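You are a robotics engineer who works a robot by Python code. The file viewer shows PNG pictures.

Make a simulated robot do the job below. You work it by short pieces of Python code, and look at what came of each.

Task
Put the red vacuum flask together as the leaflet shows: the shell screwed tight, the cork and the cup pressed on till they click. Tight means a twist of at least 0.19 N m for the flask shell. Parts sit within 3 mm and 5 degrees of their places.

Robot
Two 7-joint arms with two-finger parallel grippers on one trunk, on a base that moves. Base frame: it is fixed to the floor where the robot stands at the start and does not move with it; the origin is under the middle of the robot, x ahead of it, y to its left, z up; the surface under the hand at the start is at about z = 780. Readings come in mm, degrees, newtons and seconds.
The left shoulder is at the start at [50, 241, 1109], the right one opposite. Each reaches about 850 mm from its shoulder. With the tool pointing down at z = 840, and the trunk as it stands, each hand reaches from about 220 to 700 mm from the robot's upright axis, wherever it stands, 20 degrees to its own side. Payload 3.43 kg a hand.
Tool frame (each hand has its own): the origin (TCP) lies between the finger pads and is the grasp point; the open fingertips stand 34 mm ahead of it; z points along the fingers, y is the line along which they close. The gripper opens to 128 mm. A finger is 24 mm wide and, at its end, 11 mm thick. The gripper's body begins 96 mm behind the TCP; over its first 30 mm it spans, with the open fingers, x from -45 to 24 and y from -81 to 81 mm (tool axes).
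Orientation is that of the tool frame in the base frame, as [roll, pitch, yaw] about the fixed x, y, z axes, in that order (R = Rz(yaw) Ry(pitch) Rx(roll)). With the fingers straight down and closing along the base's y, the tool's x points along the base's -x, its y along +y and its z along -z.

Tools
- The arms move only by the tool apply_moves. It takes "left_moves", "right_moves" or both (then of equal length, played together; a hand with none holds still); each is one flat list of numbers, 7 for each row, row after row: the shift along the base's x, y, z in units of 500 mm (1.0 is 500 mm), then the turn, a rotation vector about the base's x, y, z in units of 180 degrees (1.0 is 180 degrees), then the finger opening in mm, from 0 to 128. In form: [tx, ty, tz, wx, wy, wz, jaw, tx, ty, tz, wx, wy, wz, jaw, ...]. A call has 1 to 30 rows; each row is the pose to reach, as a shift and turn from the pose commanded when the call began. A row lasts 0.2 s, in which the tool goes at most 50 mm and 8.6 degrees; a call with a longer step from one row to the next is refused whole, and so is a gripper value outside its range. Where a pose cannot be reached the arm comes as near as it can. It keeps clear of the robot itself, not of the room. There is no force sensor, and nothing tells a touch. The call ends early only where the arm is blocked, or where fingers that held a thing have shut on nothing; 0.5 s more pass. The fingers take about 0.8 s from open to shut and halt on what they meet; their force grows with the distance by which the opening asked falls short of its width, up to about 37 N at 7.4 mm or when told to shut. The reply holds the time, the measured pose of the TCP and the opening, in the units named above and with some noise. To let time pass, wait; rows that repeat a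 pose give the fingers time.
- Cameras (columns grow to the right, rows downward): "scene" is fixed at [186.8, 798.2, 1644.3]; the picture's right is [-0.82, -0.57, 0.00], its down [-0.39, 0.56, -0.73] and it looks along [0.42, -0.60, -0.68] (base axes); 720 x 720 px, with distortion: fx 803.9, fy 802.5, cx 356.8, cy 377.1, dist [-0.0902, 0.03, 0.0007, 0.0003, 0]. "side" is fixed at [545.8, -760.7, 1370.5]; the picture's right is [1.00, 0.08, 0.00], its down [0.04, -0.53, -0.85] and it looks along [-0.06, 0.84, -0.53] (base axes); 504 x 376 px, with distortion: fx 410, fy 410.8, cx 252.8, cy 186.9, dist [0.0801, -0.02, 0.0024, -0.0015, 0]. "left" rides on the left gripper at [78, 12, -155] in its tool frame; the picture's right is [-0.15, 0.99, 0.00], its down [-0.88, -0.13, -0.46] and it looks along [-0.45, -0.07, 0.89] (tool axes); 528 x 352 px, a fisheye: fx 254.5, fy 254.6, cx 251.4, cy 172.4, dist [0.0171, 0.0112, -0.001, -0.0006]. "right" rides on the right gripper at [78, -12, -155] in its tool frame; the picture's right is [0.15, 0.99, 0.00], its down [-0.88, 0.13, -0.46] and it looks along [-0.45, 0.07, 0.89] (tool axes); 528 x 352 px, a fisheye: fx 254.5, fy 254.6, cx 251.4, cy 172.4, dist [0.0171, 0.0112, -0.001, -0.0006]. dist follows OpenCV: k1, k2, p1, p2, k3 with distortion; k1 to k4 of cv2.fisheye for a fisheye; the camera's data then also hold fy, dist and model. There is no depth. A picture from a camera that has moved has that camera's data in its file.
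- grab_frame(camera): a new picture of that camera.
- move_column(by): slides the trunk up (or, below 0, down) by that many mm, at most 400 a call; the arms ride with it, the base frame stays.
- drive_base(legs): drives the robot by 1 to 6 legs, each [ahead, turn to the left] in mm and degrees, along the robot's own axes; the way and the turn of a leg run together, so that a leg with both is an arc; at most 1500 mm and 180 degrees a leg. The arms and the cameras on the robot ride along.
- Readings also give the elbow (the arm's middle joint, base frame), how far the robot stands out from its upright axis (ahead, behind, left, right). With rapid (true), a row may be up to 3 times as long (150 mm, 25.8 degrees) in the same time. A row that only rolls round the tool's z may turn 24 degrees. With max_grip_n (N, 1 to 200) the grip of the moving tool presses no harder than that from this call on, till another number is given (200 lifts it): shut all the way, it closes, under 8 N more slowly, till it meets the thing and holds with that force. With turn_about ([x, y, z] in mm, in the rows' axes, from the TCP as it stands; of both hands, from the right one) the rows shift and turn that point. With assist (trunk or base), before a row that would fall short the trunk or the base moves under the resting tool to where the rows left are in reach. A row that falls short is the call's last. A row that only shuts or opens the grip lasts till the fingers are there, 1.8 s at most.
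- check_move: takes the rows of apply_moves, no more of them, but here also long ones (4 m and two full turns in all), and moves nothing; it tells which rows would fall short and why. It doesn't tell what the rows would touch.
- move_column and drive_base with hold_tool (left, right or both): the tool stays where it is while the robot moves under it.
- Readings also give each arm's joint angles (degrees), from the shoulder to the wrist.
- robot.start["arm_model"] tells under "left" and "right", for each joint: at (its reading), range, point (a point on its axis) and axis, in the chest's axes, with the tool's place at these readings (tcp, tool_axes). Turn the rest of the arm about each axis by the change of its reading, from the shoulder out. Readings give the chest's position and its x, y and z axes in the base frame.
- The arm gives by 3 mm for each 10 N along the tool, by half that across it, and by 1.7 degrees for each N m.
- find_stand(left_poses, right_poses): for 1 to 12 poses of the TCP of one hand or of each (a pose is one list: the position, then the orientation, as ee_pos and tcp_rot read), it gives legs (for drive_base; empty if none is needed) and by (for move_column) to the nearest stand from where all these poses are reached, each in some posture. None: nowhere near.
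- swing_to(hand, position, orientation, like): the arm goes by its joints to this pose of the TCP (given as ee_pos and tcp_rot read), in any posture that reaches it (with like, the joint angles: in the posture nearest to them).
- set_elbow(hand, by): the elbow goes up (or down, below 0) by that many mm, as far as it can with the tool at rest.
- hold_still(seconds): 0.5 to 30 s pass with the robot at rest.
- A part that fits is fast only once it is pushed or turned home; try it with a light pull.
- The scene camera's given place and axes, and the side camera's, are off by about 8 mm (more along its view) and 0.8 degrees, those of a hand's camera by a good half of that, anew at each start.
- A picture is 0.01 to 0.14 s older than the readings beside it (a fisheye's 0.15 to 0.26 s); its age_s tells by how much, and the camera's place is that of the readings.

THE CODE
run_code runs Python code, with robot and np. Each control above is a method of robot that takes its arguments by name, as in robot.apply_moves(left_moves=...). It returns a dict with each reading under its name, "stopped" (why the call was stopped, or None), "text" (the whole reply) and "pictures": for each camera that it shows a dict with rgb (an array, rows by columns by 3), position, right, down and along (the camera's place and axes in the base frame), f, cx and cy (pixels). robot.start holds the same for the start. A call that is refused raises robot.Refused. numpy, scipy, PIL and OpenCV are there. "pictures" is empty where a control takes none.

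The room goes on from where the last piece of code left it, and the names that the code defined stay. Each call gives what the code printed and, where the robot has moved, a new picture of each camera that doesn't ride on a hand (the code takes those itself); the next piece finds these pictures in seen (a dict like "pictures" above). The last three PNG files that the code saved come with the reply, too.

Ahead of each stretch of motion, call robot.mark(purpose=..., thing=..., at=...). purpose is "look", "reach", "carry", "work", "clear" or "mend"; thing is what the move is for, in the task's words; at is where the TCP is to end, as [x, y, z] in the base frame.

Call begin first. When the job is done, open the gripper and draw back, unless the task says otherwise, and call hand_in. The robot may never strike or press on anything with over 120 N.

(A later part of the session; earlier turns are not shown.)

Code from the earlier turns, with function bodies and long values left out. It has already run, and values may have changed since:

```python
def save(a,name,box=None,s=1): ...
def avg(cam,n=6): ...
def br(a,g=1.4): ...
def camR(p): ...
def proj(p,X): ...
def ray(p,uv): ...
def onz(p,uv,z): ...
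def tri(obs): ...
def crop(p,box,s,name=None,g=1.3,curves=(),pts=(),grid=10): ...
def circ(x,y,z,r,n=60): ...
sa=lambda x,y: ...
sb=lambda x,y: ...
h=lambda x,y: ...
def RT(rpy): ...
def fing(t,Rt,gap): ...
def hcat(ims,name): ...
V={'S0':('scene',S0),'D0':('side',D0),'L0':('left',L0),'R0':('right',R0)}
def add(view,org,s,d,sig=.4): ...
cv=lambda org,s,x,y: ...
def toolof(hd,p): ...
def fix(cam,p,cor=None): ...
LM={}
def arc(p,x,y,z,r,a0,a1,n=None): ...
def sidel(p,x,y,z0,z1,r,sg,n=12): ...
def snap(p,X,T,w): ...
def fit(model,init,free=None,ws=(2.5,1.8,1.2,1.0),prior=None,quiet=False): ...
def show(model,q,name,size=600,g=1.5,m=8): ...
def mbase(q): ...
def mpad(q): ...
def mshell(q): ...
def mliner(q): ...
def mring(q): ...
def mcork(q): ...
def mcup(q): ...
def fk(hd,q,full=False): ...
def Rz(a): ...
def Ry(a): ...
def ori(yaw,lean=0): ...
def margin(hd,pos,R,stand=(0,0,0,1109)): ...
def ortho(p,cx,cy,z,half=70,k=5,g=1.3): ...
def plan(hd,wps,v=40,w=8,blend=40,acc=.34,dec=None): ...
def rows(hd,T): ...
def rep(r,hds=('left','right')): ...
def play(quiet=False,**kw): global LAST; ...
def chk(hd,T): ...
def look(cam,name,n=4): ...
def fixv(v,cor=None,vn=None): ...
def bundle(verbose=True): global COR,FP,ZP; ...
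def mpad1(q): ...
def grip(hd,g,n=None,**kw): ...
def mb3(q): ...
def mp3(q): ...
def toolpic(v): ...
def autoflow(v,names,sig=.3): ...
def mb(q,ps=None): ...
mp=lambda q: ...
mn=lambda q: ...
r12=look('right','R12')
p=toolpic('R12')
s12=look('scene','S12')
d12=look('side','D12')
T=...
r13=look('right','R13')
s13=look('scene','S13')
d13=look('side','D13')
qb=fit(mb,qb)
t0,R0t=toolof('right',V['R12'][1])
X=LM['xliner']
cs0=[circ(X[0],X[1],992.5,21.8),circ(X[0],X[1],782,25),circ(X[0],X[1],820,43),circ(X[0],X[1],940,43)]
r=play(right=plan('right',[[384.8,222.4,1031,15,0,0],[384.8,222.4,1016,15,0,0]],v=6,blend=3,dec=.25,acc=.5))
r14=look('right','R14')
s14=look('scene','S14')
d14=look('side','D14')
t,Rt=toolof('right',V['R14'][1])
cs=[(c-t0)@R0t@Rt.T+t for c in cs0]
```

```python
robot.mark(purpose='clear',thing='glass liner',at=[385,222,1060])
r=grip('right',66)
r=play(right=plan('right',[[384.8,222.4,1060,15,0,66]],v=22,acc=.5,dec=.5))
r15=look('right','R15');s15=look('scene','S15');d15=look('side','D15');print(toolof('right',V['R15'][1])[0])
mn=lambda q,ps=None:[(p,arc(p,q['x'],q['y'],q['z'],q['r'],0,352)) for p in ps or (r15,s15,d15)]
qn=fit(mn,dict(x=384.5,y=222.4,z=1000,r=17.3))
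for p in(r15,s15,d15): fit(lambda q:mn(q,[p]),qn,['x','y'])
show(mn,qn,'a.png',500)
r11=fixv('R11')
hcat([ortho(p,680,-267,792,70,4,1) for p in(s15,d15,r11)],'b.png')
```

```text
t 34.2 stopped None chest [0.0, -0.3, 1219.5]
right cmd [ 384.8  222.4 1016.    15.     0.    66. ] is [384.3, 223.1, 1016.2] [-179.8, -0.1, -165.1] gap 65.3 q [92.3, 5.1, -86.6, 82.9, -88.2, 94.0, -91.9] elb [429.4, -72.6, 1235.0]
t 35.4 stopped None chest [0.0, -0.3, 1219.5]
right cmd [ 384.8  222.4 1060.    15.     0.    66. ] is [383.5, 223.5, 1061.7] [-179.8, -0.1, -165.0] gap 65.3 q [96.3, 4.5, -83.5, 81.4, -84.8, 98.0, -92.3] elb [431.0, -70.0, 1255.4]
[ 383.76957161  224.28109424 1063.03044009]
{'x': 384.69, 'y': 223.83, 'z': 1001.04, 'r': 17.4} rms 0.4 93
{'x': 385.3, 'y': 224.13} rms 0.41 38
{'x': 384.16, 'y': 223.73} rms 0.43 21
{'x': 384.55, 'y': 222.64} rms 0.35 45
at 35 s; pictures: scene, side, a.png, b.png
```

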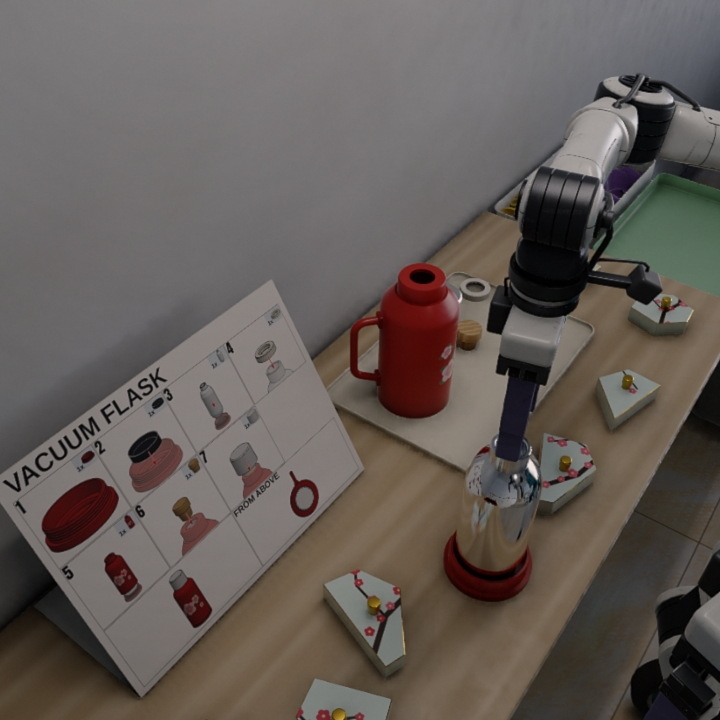

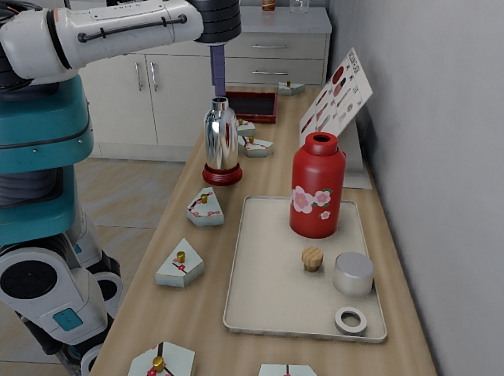

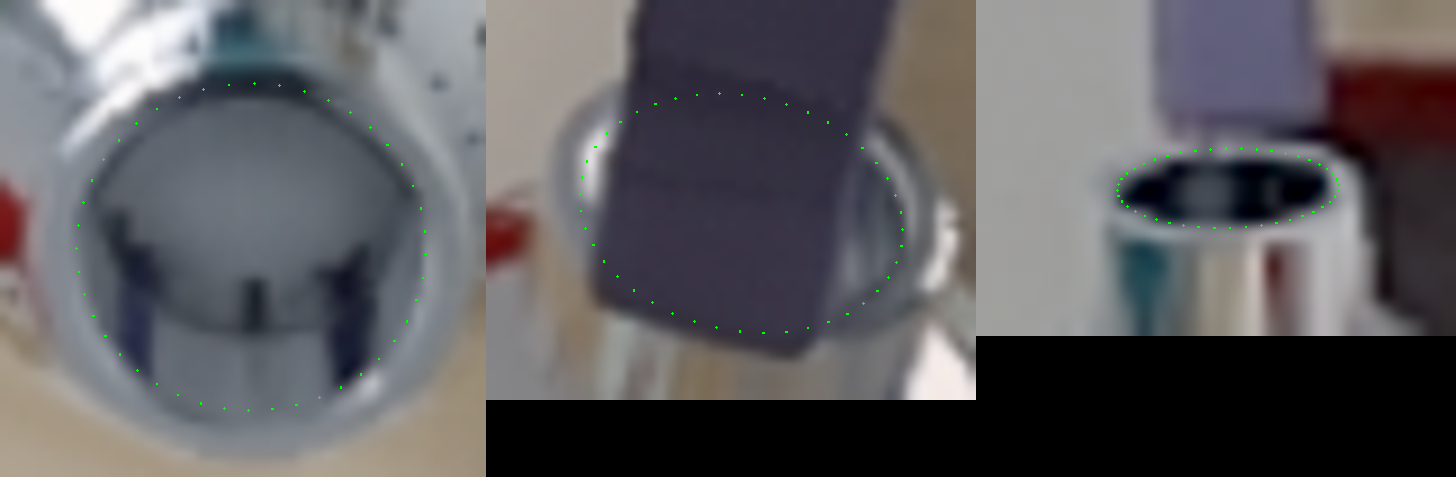

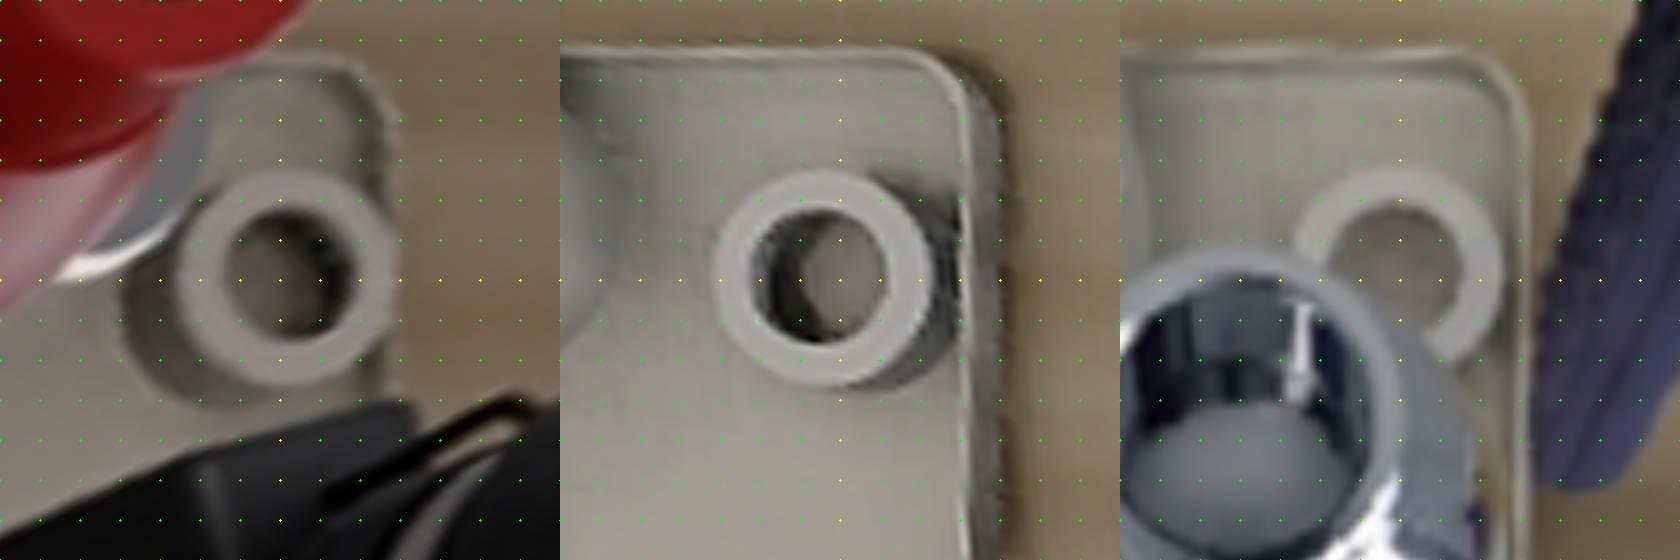

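```python
T=plan('right',[[540,-140,1055,-55,0,68],[679.8,-266,960,-90,0,68],[679.8,-266,852,-90,0,68]],v=44,blend=[90,55],dec=.25)
chk('right',T)
robot.mark(purpose='reach',thing='neck ring',at=[680,-266,819])
r=play(right=T)
r16=look('right','R16');print(toolof('right',V['R16'][1])[0])
mr=lambda q,ps=None:[(p,arc(p,q['x'],q['y'],q['z'],q[k],0,352)) for p in ps or (r16,s15,d15) for k in('r','rh')]
qr=fit(mr,dict(x=679.8,y=-266,z=795.5,r=27,rh=16.5))
for p in(r16,s15,d15): fit(lambda q:mr(q,[p]),qr,['x','y'])
show(mr,qr,'a.png',500,g=1)
crop(r16,(0,0,528,300),3,'b.png',grid=0)
```

```text
19 every row is in reach
t 39.6 stopped None chest [0.1, -0.3, 1219.6]
right cmd [ 679.8 -266.   852.   -90.     0.    68. ] is [677.9, -265.9, 851.7] [-179.6, -0.1, 90.0] gap 68.5 q [73.4, 60.0, -89.0, 58.1, -89.9, 74.5, -67.1] elb [405.9, -360.5, 1169.1]
[ 678.87758329 -266.73634545  852.47015213]
{'x': 679.59, 'y': -264.94, 'z': 795.16, 'r': 26.81, 'rh': 16.9} rms 0.31 269
{'x': 679.58, 'y': -264.89} rms 0.27 90
{'x': 679.04, 'y': -265.23} rms 0.28 90
{'x': 679.96, 'y': -264.95} rms 0.25 90
at 40 s; pictures: scene, side, a.png, b.png
```

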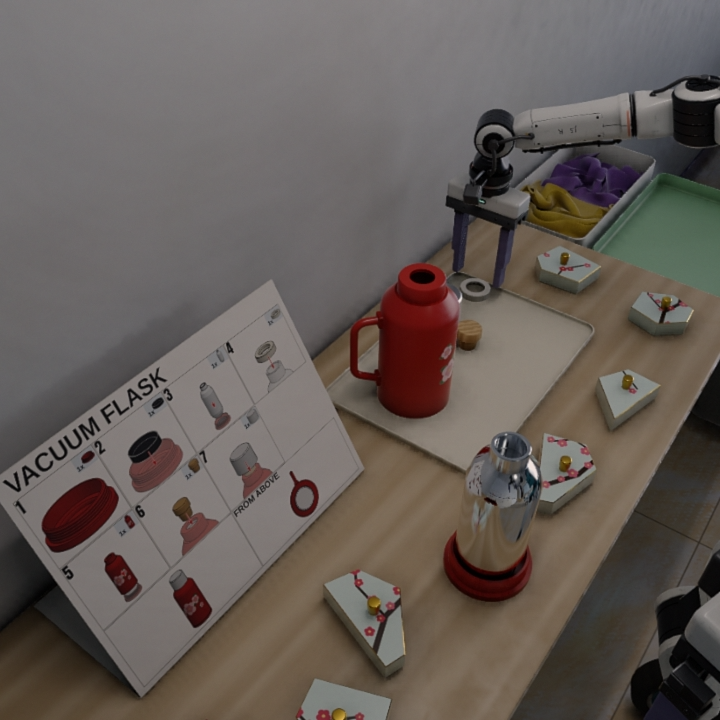

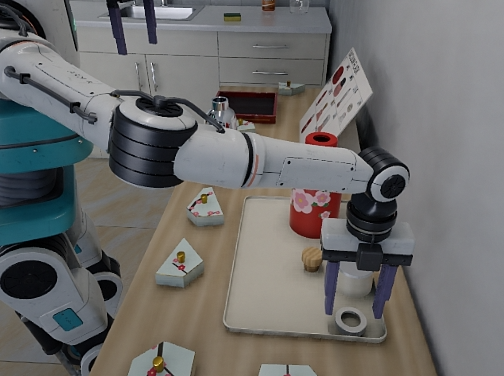

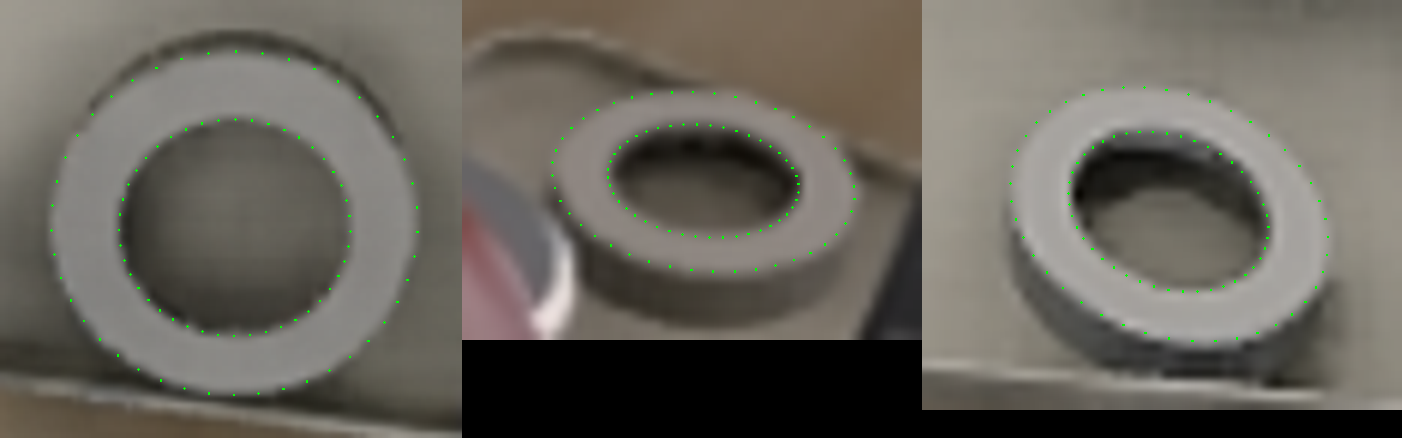

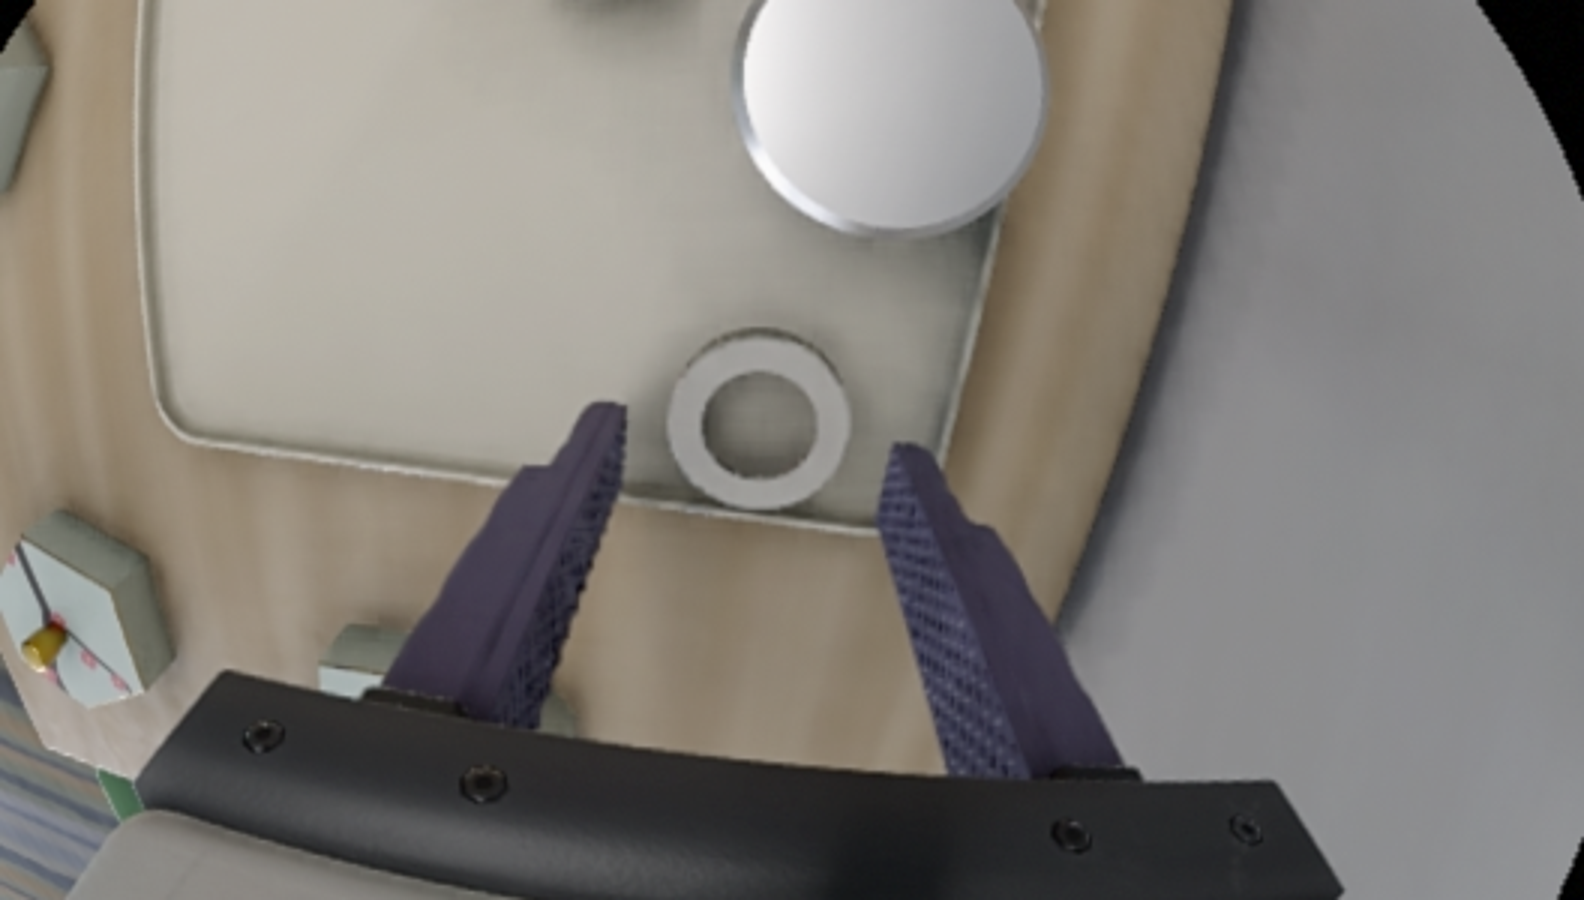

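```python
r=play(right=plan('right',[[680.8,-264.7,838,-90,0,64],[680.8,-264.7,818.5,-90,0,64]],v=14,blend=8,dec=.25))
r=grip('right',0,16)
r17=look('right','R17');s17=look('scene','S17');d17=look('side','D17');t17=toolof('right',V['R17'][1]);print(t17[0])
p=toolpic('R17')
qh=fit(lambda q:mr(q,[p]),dict(x=0,y=0,z=795.2-t17[0][2],r=26.8,rh=16.9),['x','y','z'],ws=(4,3,2,1))
mno=lambda q,ps=None:[(p,arc(p,q['x'],q['y'],q['z'],q['r'],*a)) for p,a in ((r15,(75,285)),(s17,(0,352)),(d17,(0,352))) if ps is None or any(p is x for x in ps)]
qn=fit(mno,dict(x=384.7,y=223.5,z=1000.5,r=21.9),ws=(1.5,1.2,1))
for pp in(r15,s17,d17): fit(lambda q:mno(q,[pp]),qn,['x','y'],ws=(1.5,1.2,1))
show(mno,qn,'a.png',500,g=1)
crop(r17,(150,80,350,230),4,'b.png',grid=0)
```

```text
t 40.9 stopped None chest [0.1, -0.3, 1219.6]
right cmd [ 680.8 -264.7  818.5  -90.     0.    64. ] is [680.0, -263.2, 819.4] [-179.6, 0.0, 90.2] gap 65.8 q [69.8, 57.1, -89.0, 53.8, -89.2, 70.9, -68.7] elb [410.9, -349.8, 1154.3]
t 42.3 stopped None chest [0.0, -0.3, 1219.6]
right cmd [ 680.8 -264.7  818.5  -90.     0.     0. ] is [680.4, -263.7, 819.5] [-179.6, -0.1, 90.2] gap 53.7 q [69.8, 57.0, -89.0, 53.5, -89.1, 70.9, -68.9] elb [412.5, -349.1, 1153.5]
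[ 680.56268407 -264.96644257  819.19883219]
{'x': -0.87, 'y': 0.12, 'z': -22.32} rms 0.36 85
{'x': 384.52, 'y': 224.12, 'z': 1002.82, 'r': 21.79} rms 0.46 97
{'x': 385.15, 'y': 223.95} rms 0.4 27
{'x': 383.91, 'y': 223.99} rms 0.21 37
{'x': 383.13, 'y': 223.54} rms 0.41 35
at 42 s; pictures: scene, side, a.png, b.png
```

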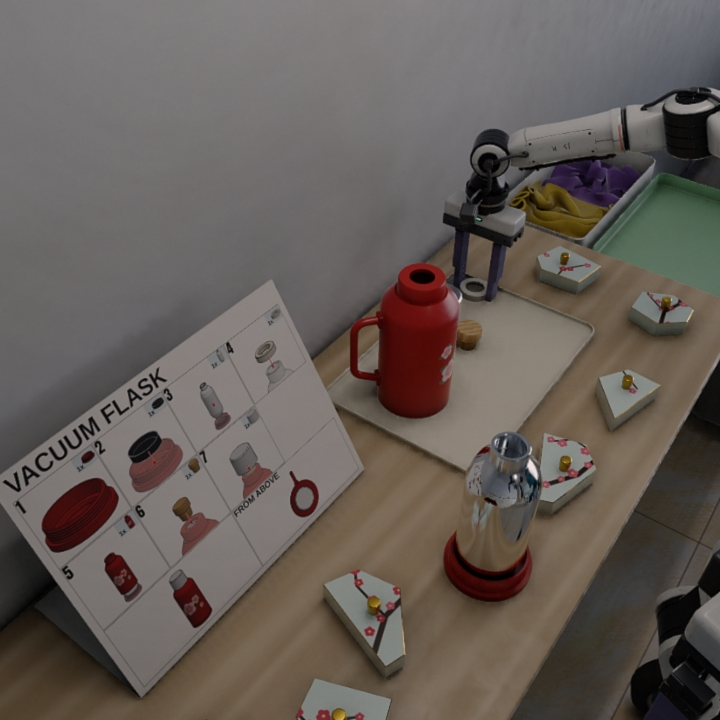

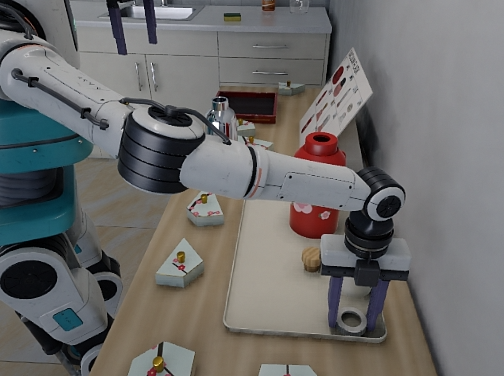

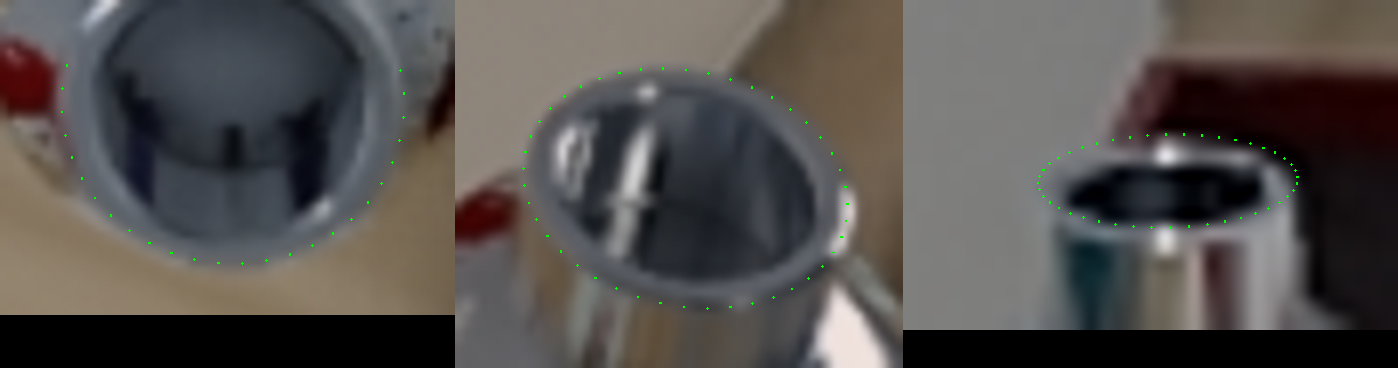

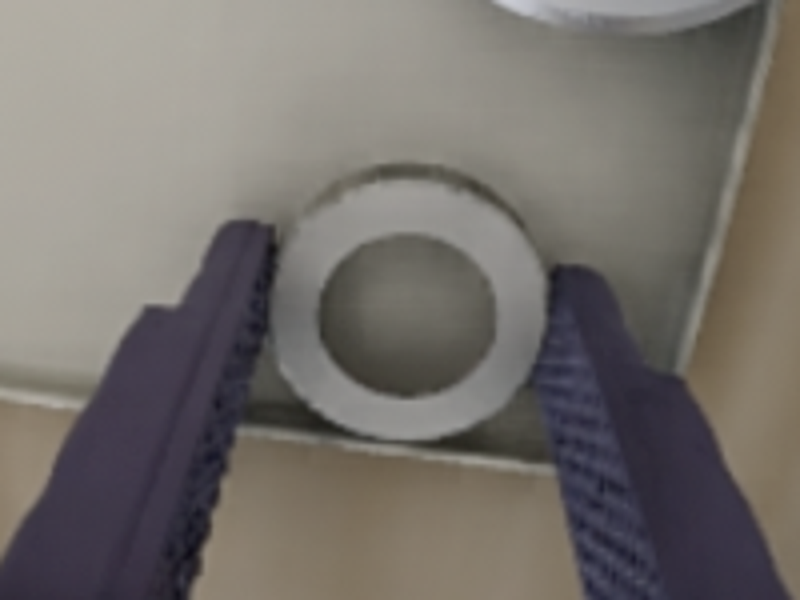

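```python
T=plan('right',[[680.8,-264.7,950,-90,0,0],[545,-130,1075,-70,0,0],[385.5,223,1075,-40,0,0],[385.5,223,1044,-40,0,0]],v=42,blend=[70,90,25],dec=.2)
chk('right',T)
robot.mark(purpose='carry',thing='neck ring onto the liner',at=[385,223,1029])
r=play(right=T)
r18=look('right','R18');s18=look('scene','S18');d18=look('side','D18');t18=toolof('right',V['R18'][1]);print(t18[0])
zt=t18[0][2]-23.7
mr2=lambda q,ps=None:[(p,arc(p,q['x'],q['y'],q['z'],q[k],0,352)) for p in ps or (r18,s18) for k in('r','rh')]
qh=dict(x=t18[0][0],y=t18[0][1],z=zt,r=26.9,rh=16.9)
for pp in(r18,s18): qq=fit(lambda q:mr2(q,[pp]),qh,['x','y'])
cs=[circ(qq['x'],qq['y'],zt,26.9),circ(qq['x'],qq['y'],zt,16.9),circ(qq['x'],qq['y'],zt-13,26.9),circ(384.3,223.5,1001.3,21.9)]
hcat([crop(r18,(190,90,320,210),6,grid=0,curves=cs+[circ(384.3,223.5,1001.3,17.3)]),crop(s18,(475,400,550,480),8,grid=0,curves=cs),crop(d18,(195,75,245,120),12,grid=0,curves=cs)],'a.png')
crop(r18,(190,90,320,210),8,'b.png',grid=0)
```

```text
21 every row is in reach
t 46.9 stopped None chest [0.1, 0.7, 1219.4]
right cmd [ 385.5  223.  1044.   -40.     0.     0. ] is [384.9, 224.1, 1044.0] [-179.8, -0.1, 140.0] gap 53.7 q [95.3, 4.7, -85.6, 81.7, -85.2, 95.6, -37.5] elb [431.2, -71.3, 1250.7]
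[ 385.65483777  223.7497012  1043.97878937]
{'x': 385.16, 'y': 223.88} rms 0.46 71
{'x': 383.51, 'y': 224.16} rms 0.43 77
at 47 s; pictures: scene, side, a.png, b.png
```

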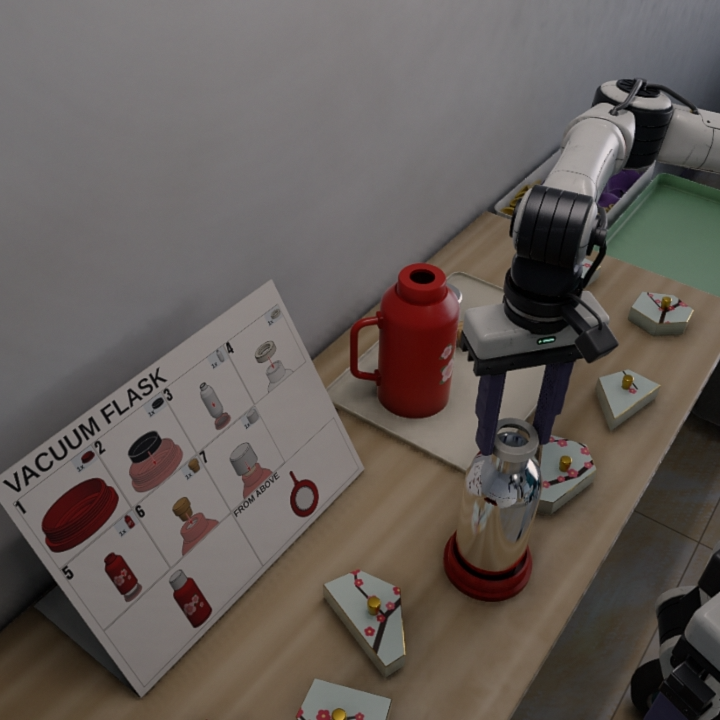

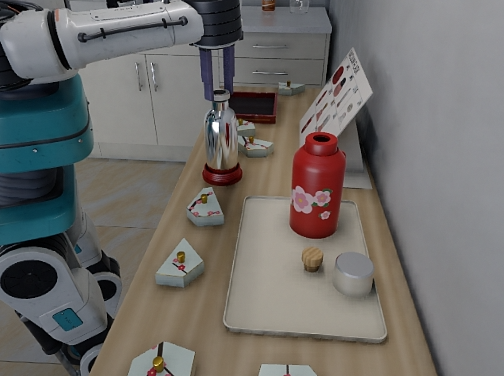

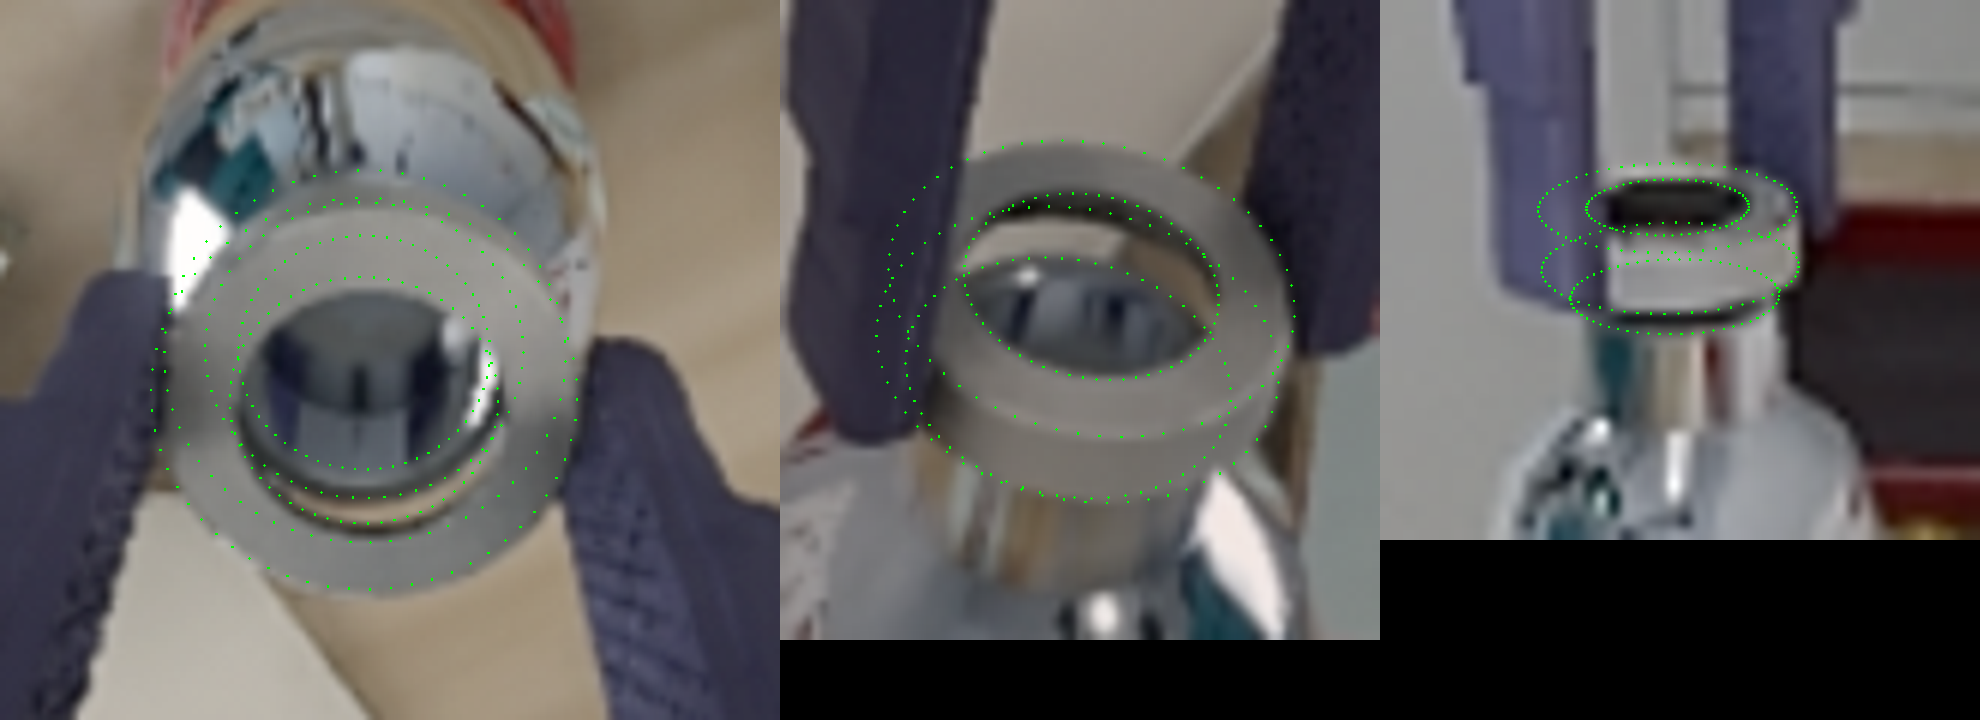

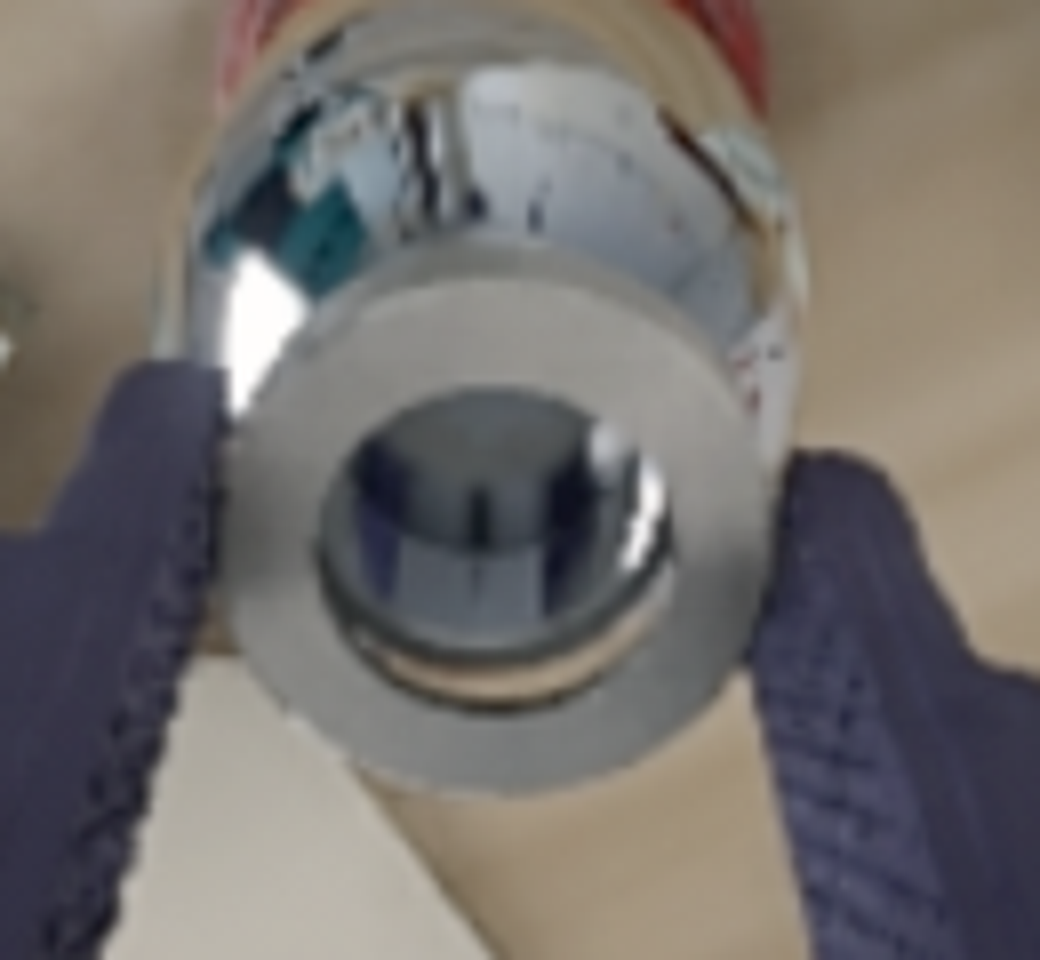

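```python
r=play(right=plan('right',[[385.5,222.2,1040,-40,0,0],[385.5,222.2,1027.3,-40,0,0]],v=4,blend=2,dec=.34,acc=.5))
r19=look('right','R19');s19=look('scene','S19');d19=look('side','D19');t19=toolof('right',V['R19'][1]);print(t19[0])
zt=t19[0][2]-23.7
qh=dict(x=t19[0][0]-1,y=t19[0][1],z=zt,r=26.9,rh=16.9)
for pp in(r19,s19): qq=fit(lambda q:mr2(q,[pp]),qh,['x','y'])
cs=[circ(qq['x'],qq['y'],zt,26.9),circ(qq['x'],qq['y'],zt-13,26.9)]
hcat([crop(r19,(190,90,320,210),6,grid=0),crop(s19,(475,410,550,490),8,grid=0,curves=cs),crop(d19,(195,75,245,120),12,grid=0,curves=cs)],'a.png')
```

```text
t 48.2 stopped None chest [0.1, 0.7, 1219.4]
right cmd [ 385.5  222.2 1027.3  -40.     0.     0. ] is [385.1, 222.6, 1029.8] [-179.8, -0.1, 140.0] gap 53.7 q [94.0, 5.1, -86.6, 82.3, -86.4, 94.3, -37.4] elb [433.0, -76.3, 1242.1]
[ 385.97477747  223.87409842 1029.63726265]
{'x': 385.68, 'y': 224.02} rms 0.43 76
{'x': 384.24, 'y': 223.75} rms 0.38 77
at 48 s; pictures: scene, side, a.png
```

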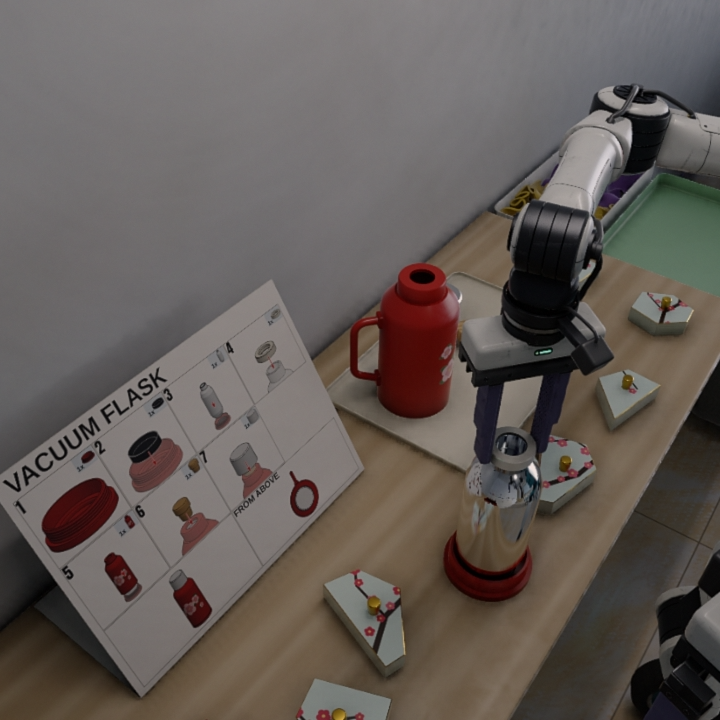

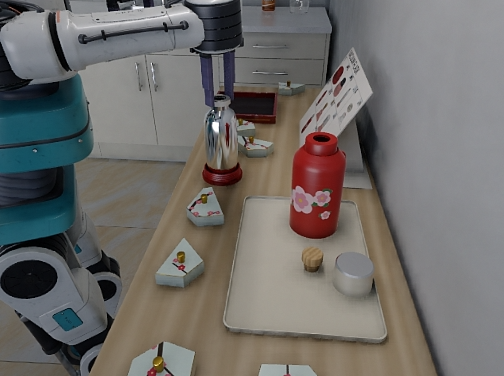

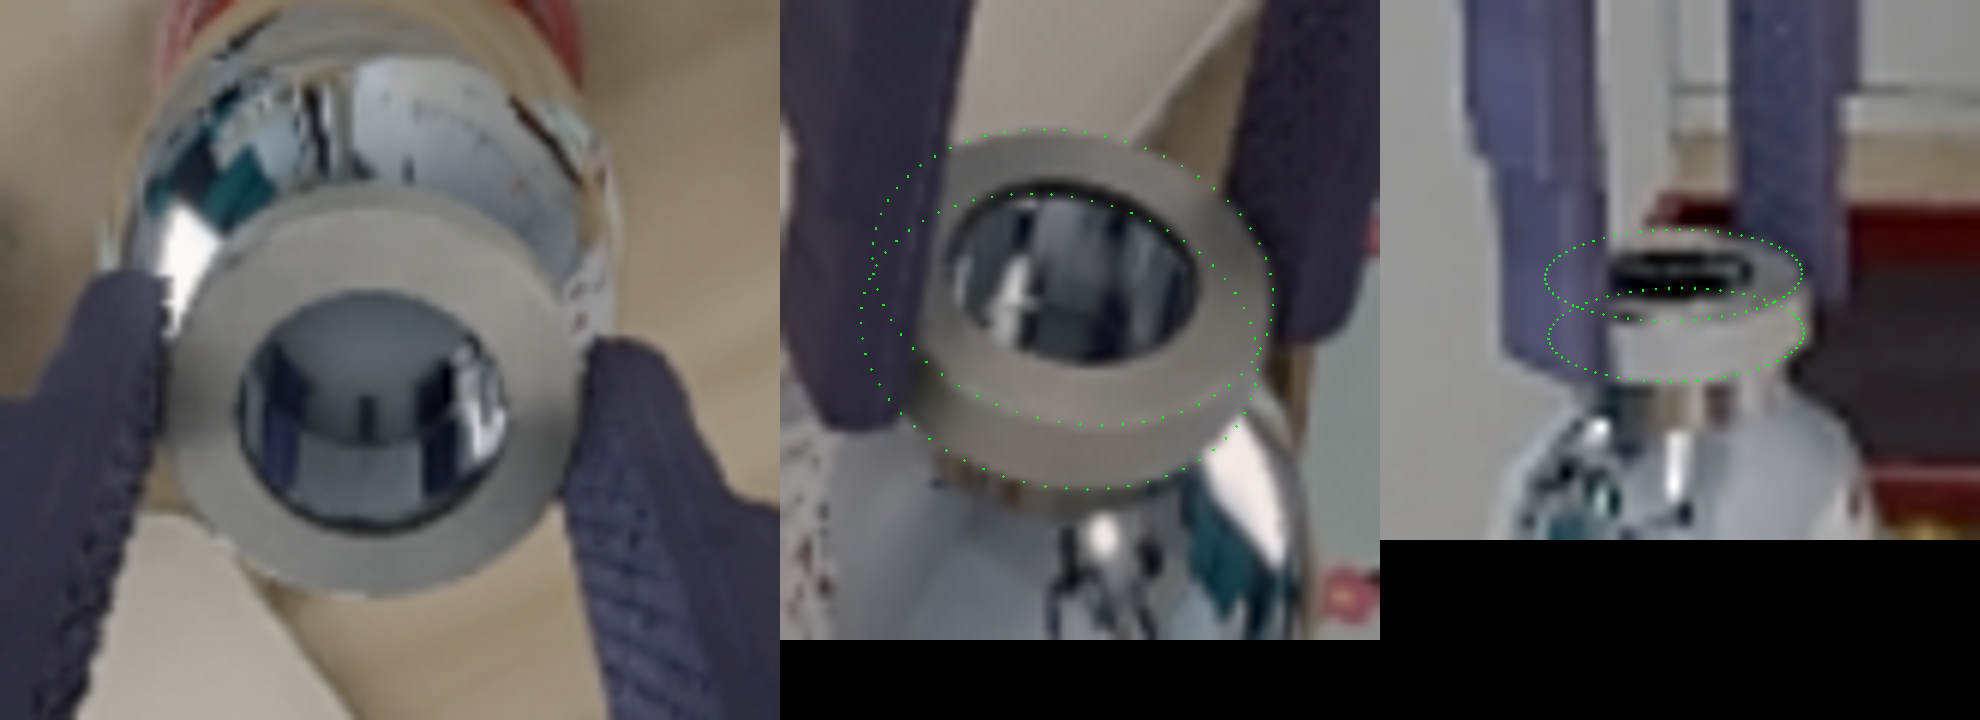

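```python
robot.mark(purpose='clear',thing='neck ring',at=[385,222,1075])
r=grip('right',70)
T=plan('right',[[385.5,222.2,1090,-40,0,72],[628.2,17.2,1095,30,0,84],[628.2,17.2,1052,30,0,84]],v=40,blend=[30,30],dec=.25)
chk('right',T)
robot.mark(purpose='reach',thing='flask shell',at=[628,17,1014])
r=play(right=T)
r20=look('right','R20');s20=look('scene','S20');d20=look('side','D20');t20=toolof('right',V['R20'][1]);print(t20[0])
ms=lambda q,ps=None:[(p,arc(p,q['x'],q['y'],q['z'],q['rh'],0,352)) for p in ps or (r20,s15,d15)]
qt=fit(ms,dict(x=628.2,y=17.2,z=1003,rh=17.4))
for pp in(r20,s15,d15): fit(lambda q:ms(q,[pp]),qt,['x','y'])
qh=fit(lambda q:mr2(q,[s20]),dict(x=384,y=223,z=1005.8,r=26.9,rh=16.9),['x','y'])
hcat([crop(r20,(130,60,380,250),3,grid=0,curves=[circ(qt['x'],qt['y'],qt['z'],31.2)]),crop(s20,(475,410,550,490),7,grid=0),crop(d20,(195,75,245,120),12,grid=0)],'a.png')
```

```text
t 49.0 stopped None chest [0.1, 0.8, 1219.3]
right cmd [ 385.5  222.2 1027.3  -40.     0.    70. ] is [385.6, 222.8, 1028.0] [-179.7, 0.0, 140.0] gap 70.6 q [93.9, 5.1, -86.7, 82.3, -86.4, 94.2, -37.4] elb [429.6, -71.7, 1241.5]
14 every row is in reach
t 52.2 stopped None chest [0.2, 0.6, 1219.4]
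right cmd [ 628.2   17.2 1052.    30.     0.    84. ] is [628.3, 17.0, 1053.2] [-179.8, -0.2, -149.9] gap 83.5 q [93.6, 33.4, -82.8, 66.7, -90.9, 99.9, -151.6] elb [458.5, -223.4, 1240.2]
[ 626.90013026   17.97538868 1053.21958711]
{'x': 628.02, 'y': 16.88, 'z': 1003.07, 'rh': 17.59} rms 0.23 133
{'x': 627.98, 'y': 16.73} rms 0.26 43
{'x': 628.05, 'y': 17.17} rms 0.14 46
{'x': 628.29, 'y': 17.83} rms 0.11 46
{'x': 384.4, 'y': 223.5} rms 0.36 89
at 52 s; pictures: scene, side, a.png
```

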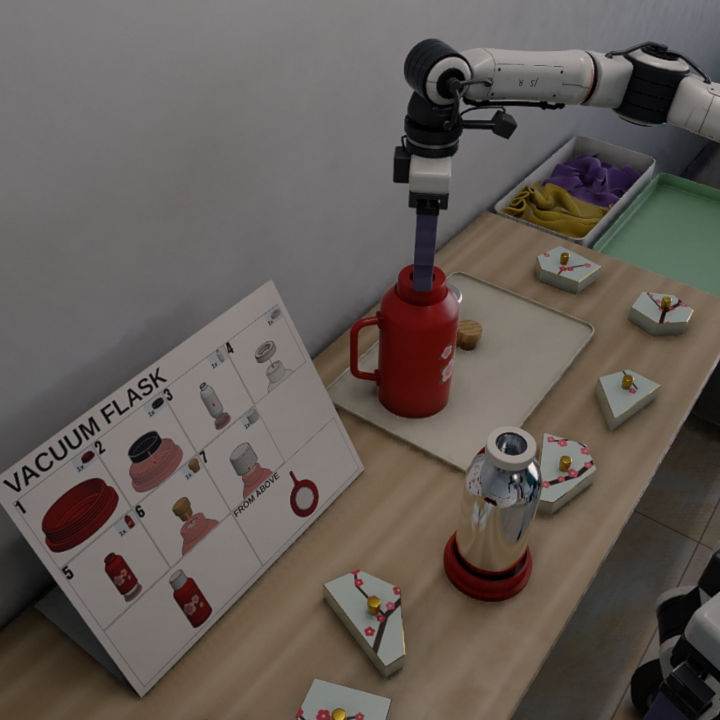

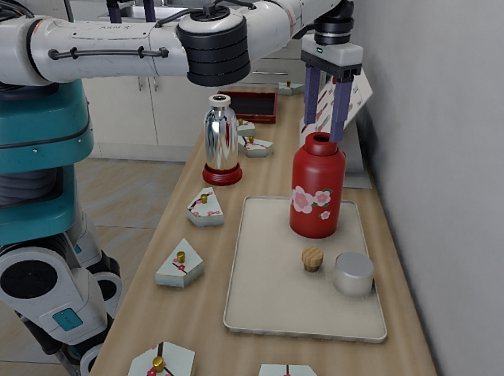

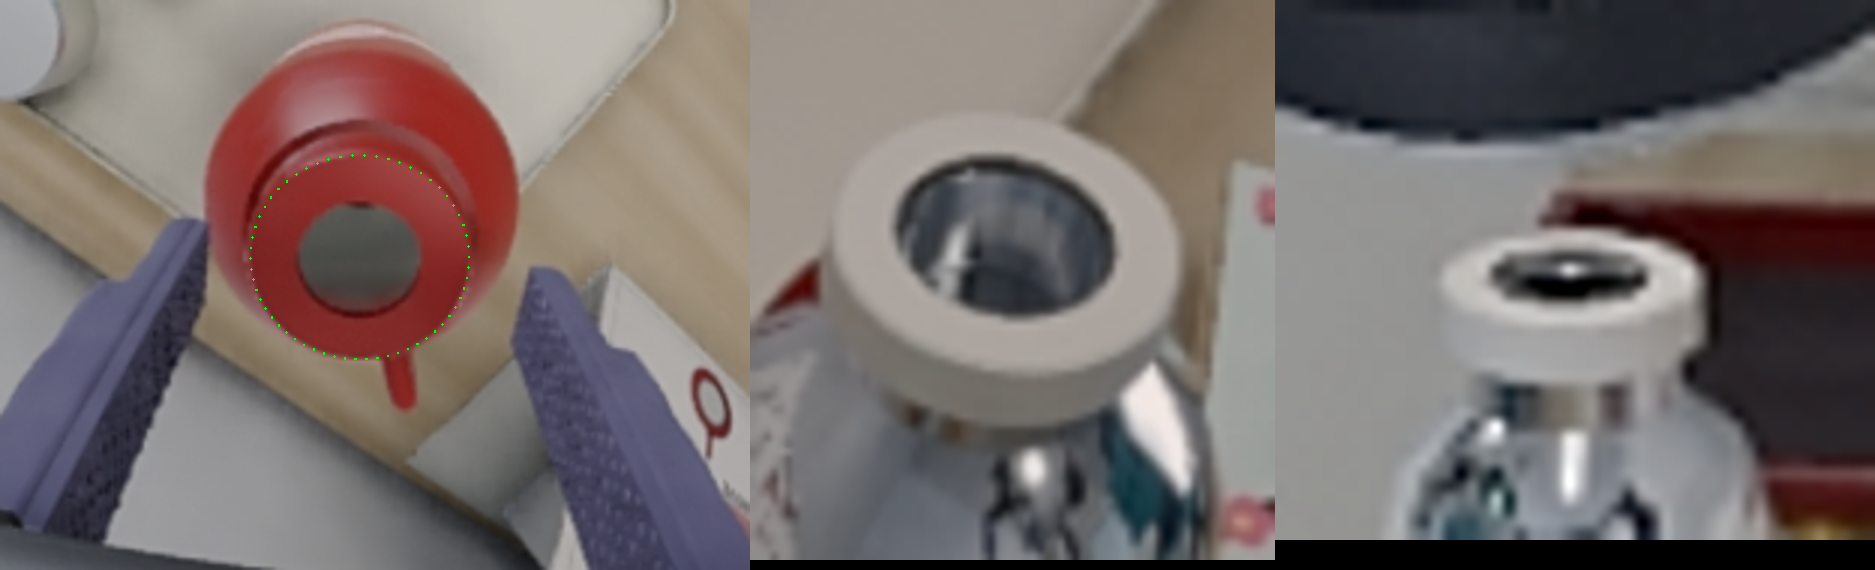

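```python
T=plan('right',[[628.8,16.4,1013,30,0,0],[628.8,16.4,1080,30,0,0],[505,118,1262,35,0,0],[384.5,222,1262,40,0,0],[384.5,222,1050,60,0,0]],v=48,blend=[1,40,60,10])
chk('right',T)
r=play(right=plan('right',[[628.8,16.4,1036,30,0,76],[628.8,16.4,1013,30,0,72]],v=16,blend=8,dec=.25))
r=grip('right',0,200)
r21=look('right','R21');s21=look('scene','S21');d21=look('side','D21');t21=toolof('right',V['R21'][1]);print(t21[0])
p=toolpic('R21')
qin=fit(lambda q:[(p,arc(p,q['x'],q['y'],q['z'],17.6,-80,80)),(p,arc(p,q['x'],q['y'],q['z'],31.3,110,250))],dict(x=0,y=0,z=1003-t21[0][2]),['x','y'],ws=(3,2,1))
hcat([crop(r21,(130,60,380,250),3,grid=0),crop(s21,(340,230,480,430),4,grid=0),crop(d21,(280,110,360,245),5,grid=0)],'a.png')
```

```text
17 every row is in reach
t 53.4 stopped None chest [0.0, 0.7, 1219.4]
right cmd [ 628.8   16.4 1013.    30.     0.    72. ] is [628.3, 18.0, 1015.7] [-179.8, -0.2, -149.9] gap 72.3 q [90.0, 34.1, -83.8, 68.0, -92.4, 96.1, -151.3] elb [456.3, -226.9, 1220.1]
t 54.5 stopped None chest [-0.2, 0.7, 1219.4]
right cmd [ 628.8   16.4 1013.    30.     0.     0. ] is [628.2, 18.1, 1015.6] [179.9, -0.1, -149.9] gap 65.6 q [89.9, 34.4, -83.6, 68.3, -92.4, 95.9, -151.3] elb [457.0, -229.7, 1221.1]
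[ 628.10940377   17.93271118 1015.05029133]
{'x': 0.61, 'y': 0.11} rms 0.27 39
at 55 s; pictures: scene, side, a.png
```

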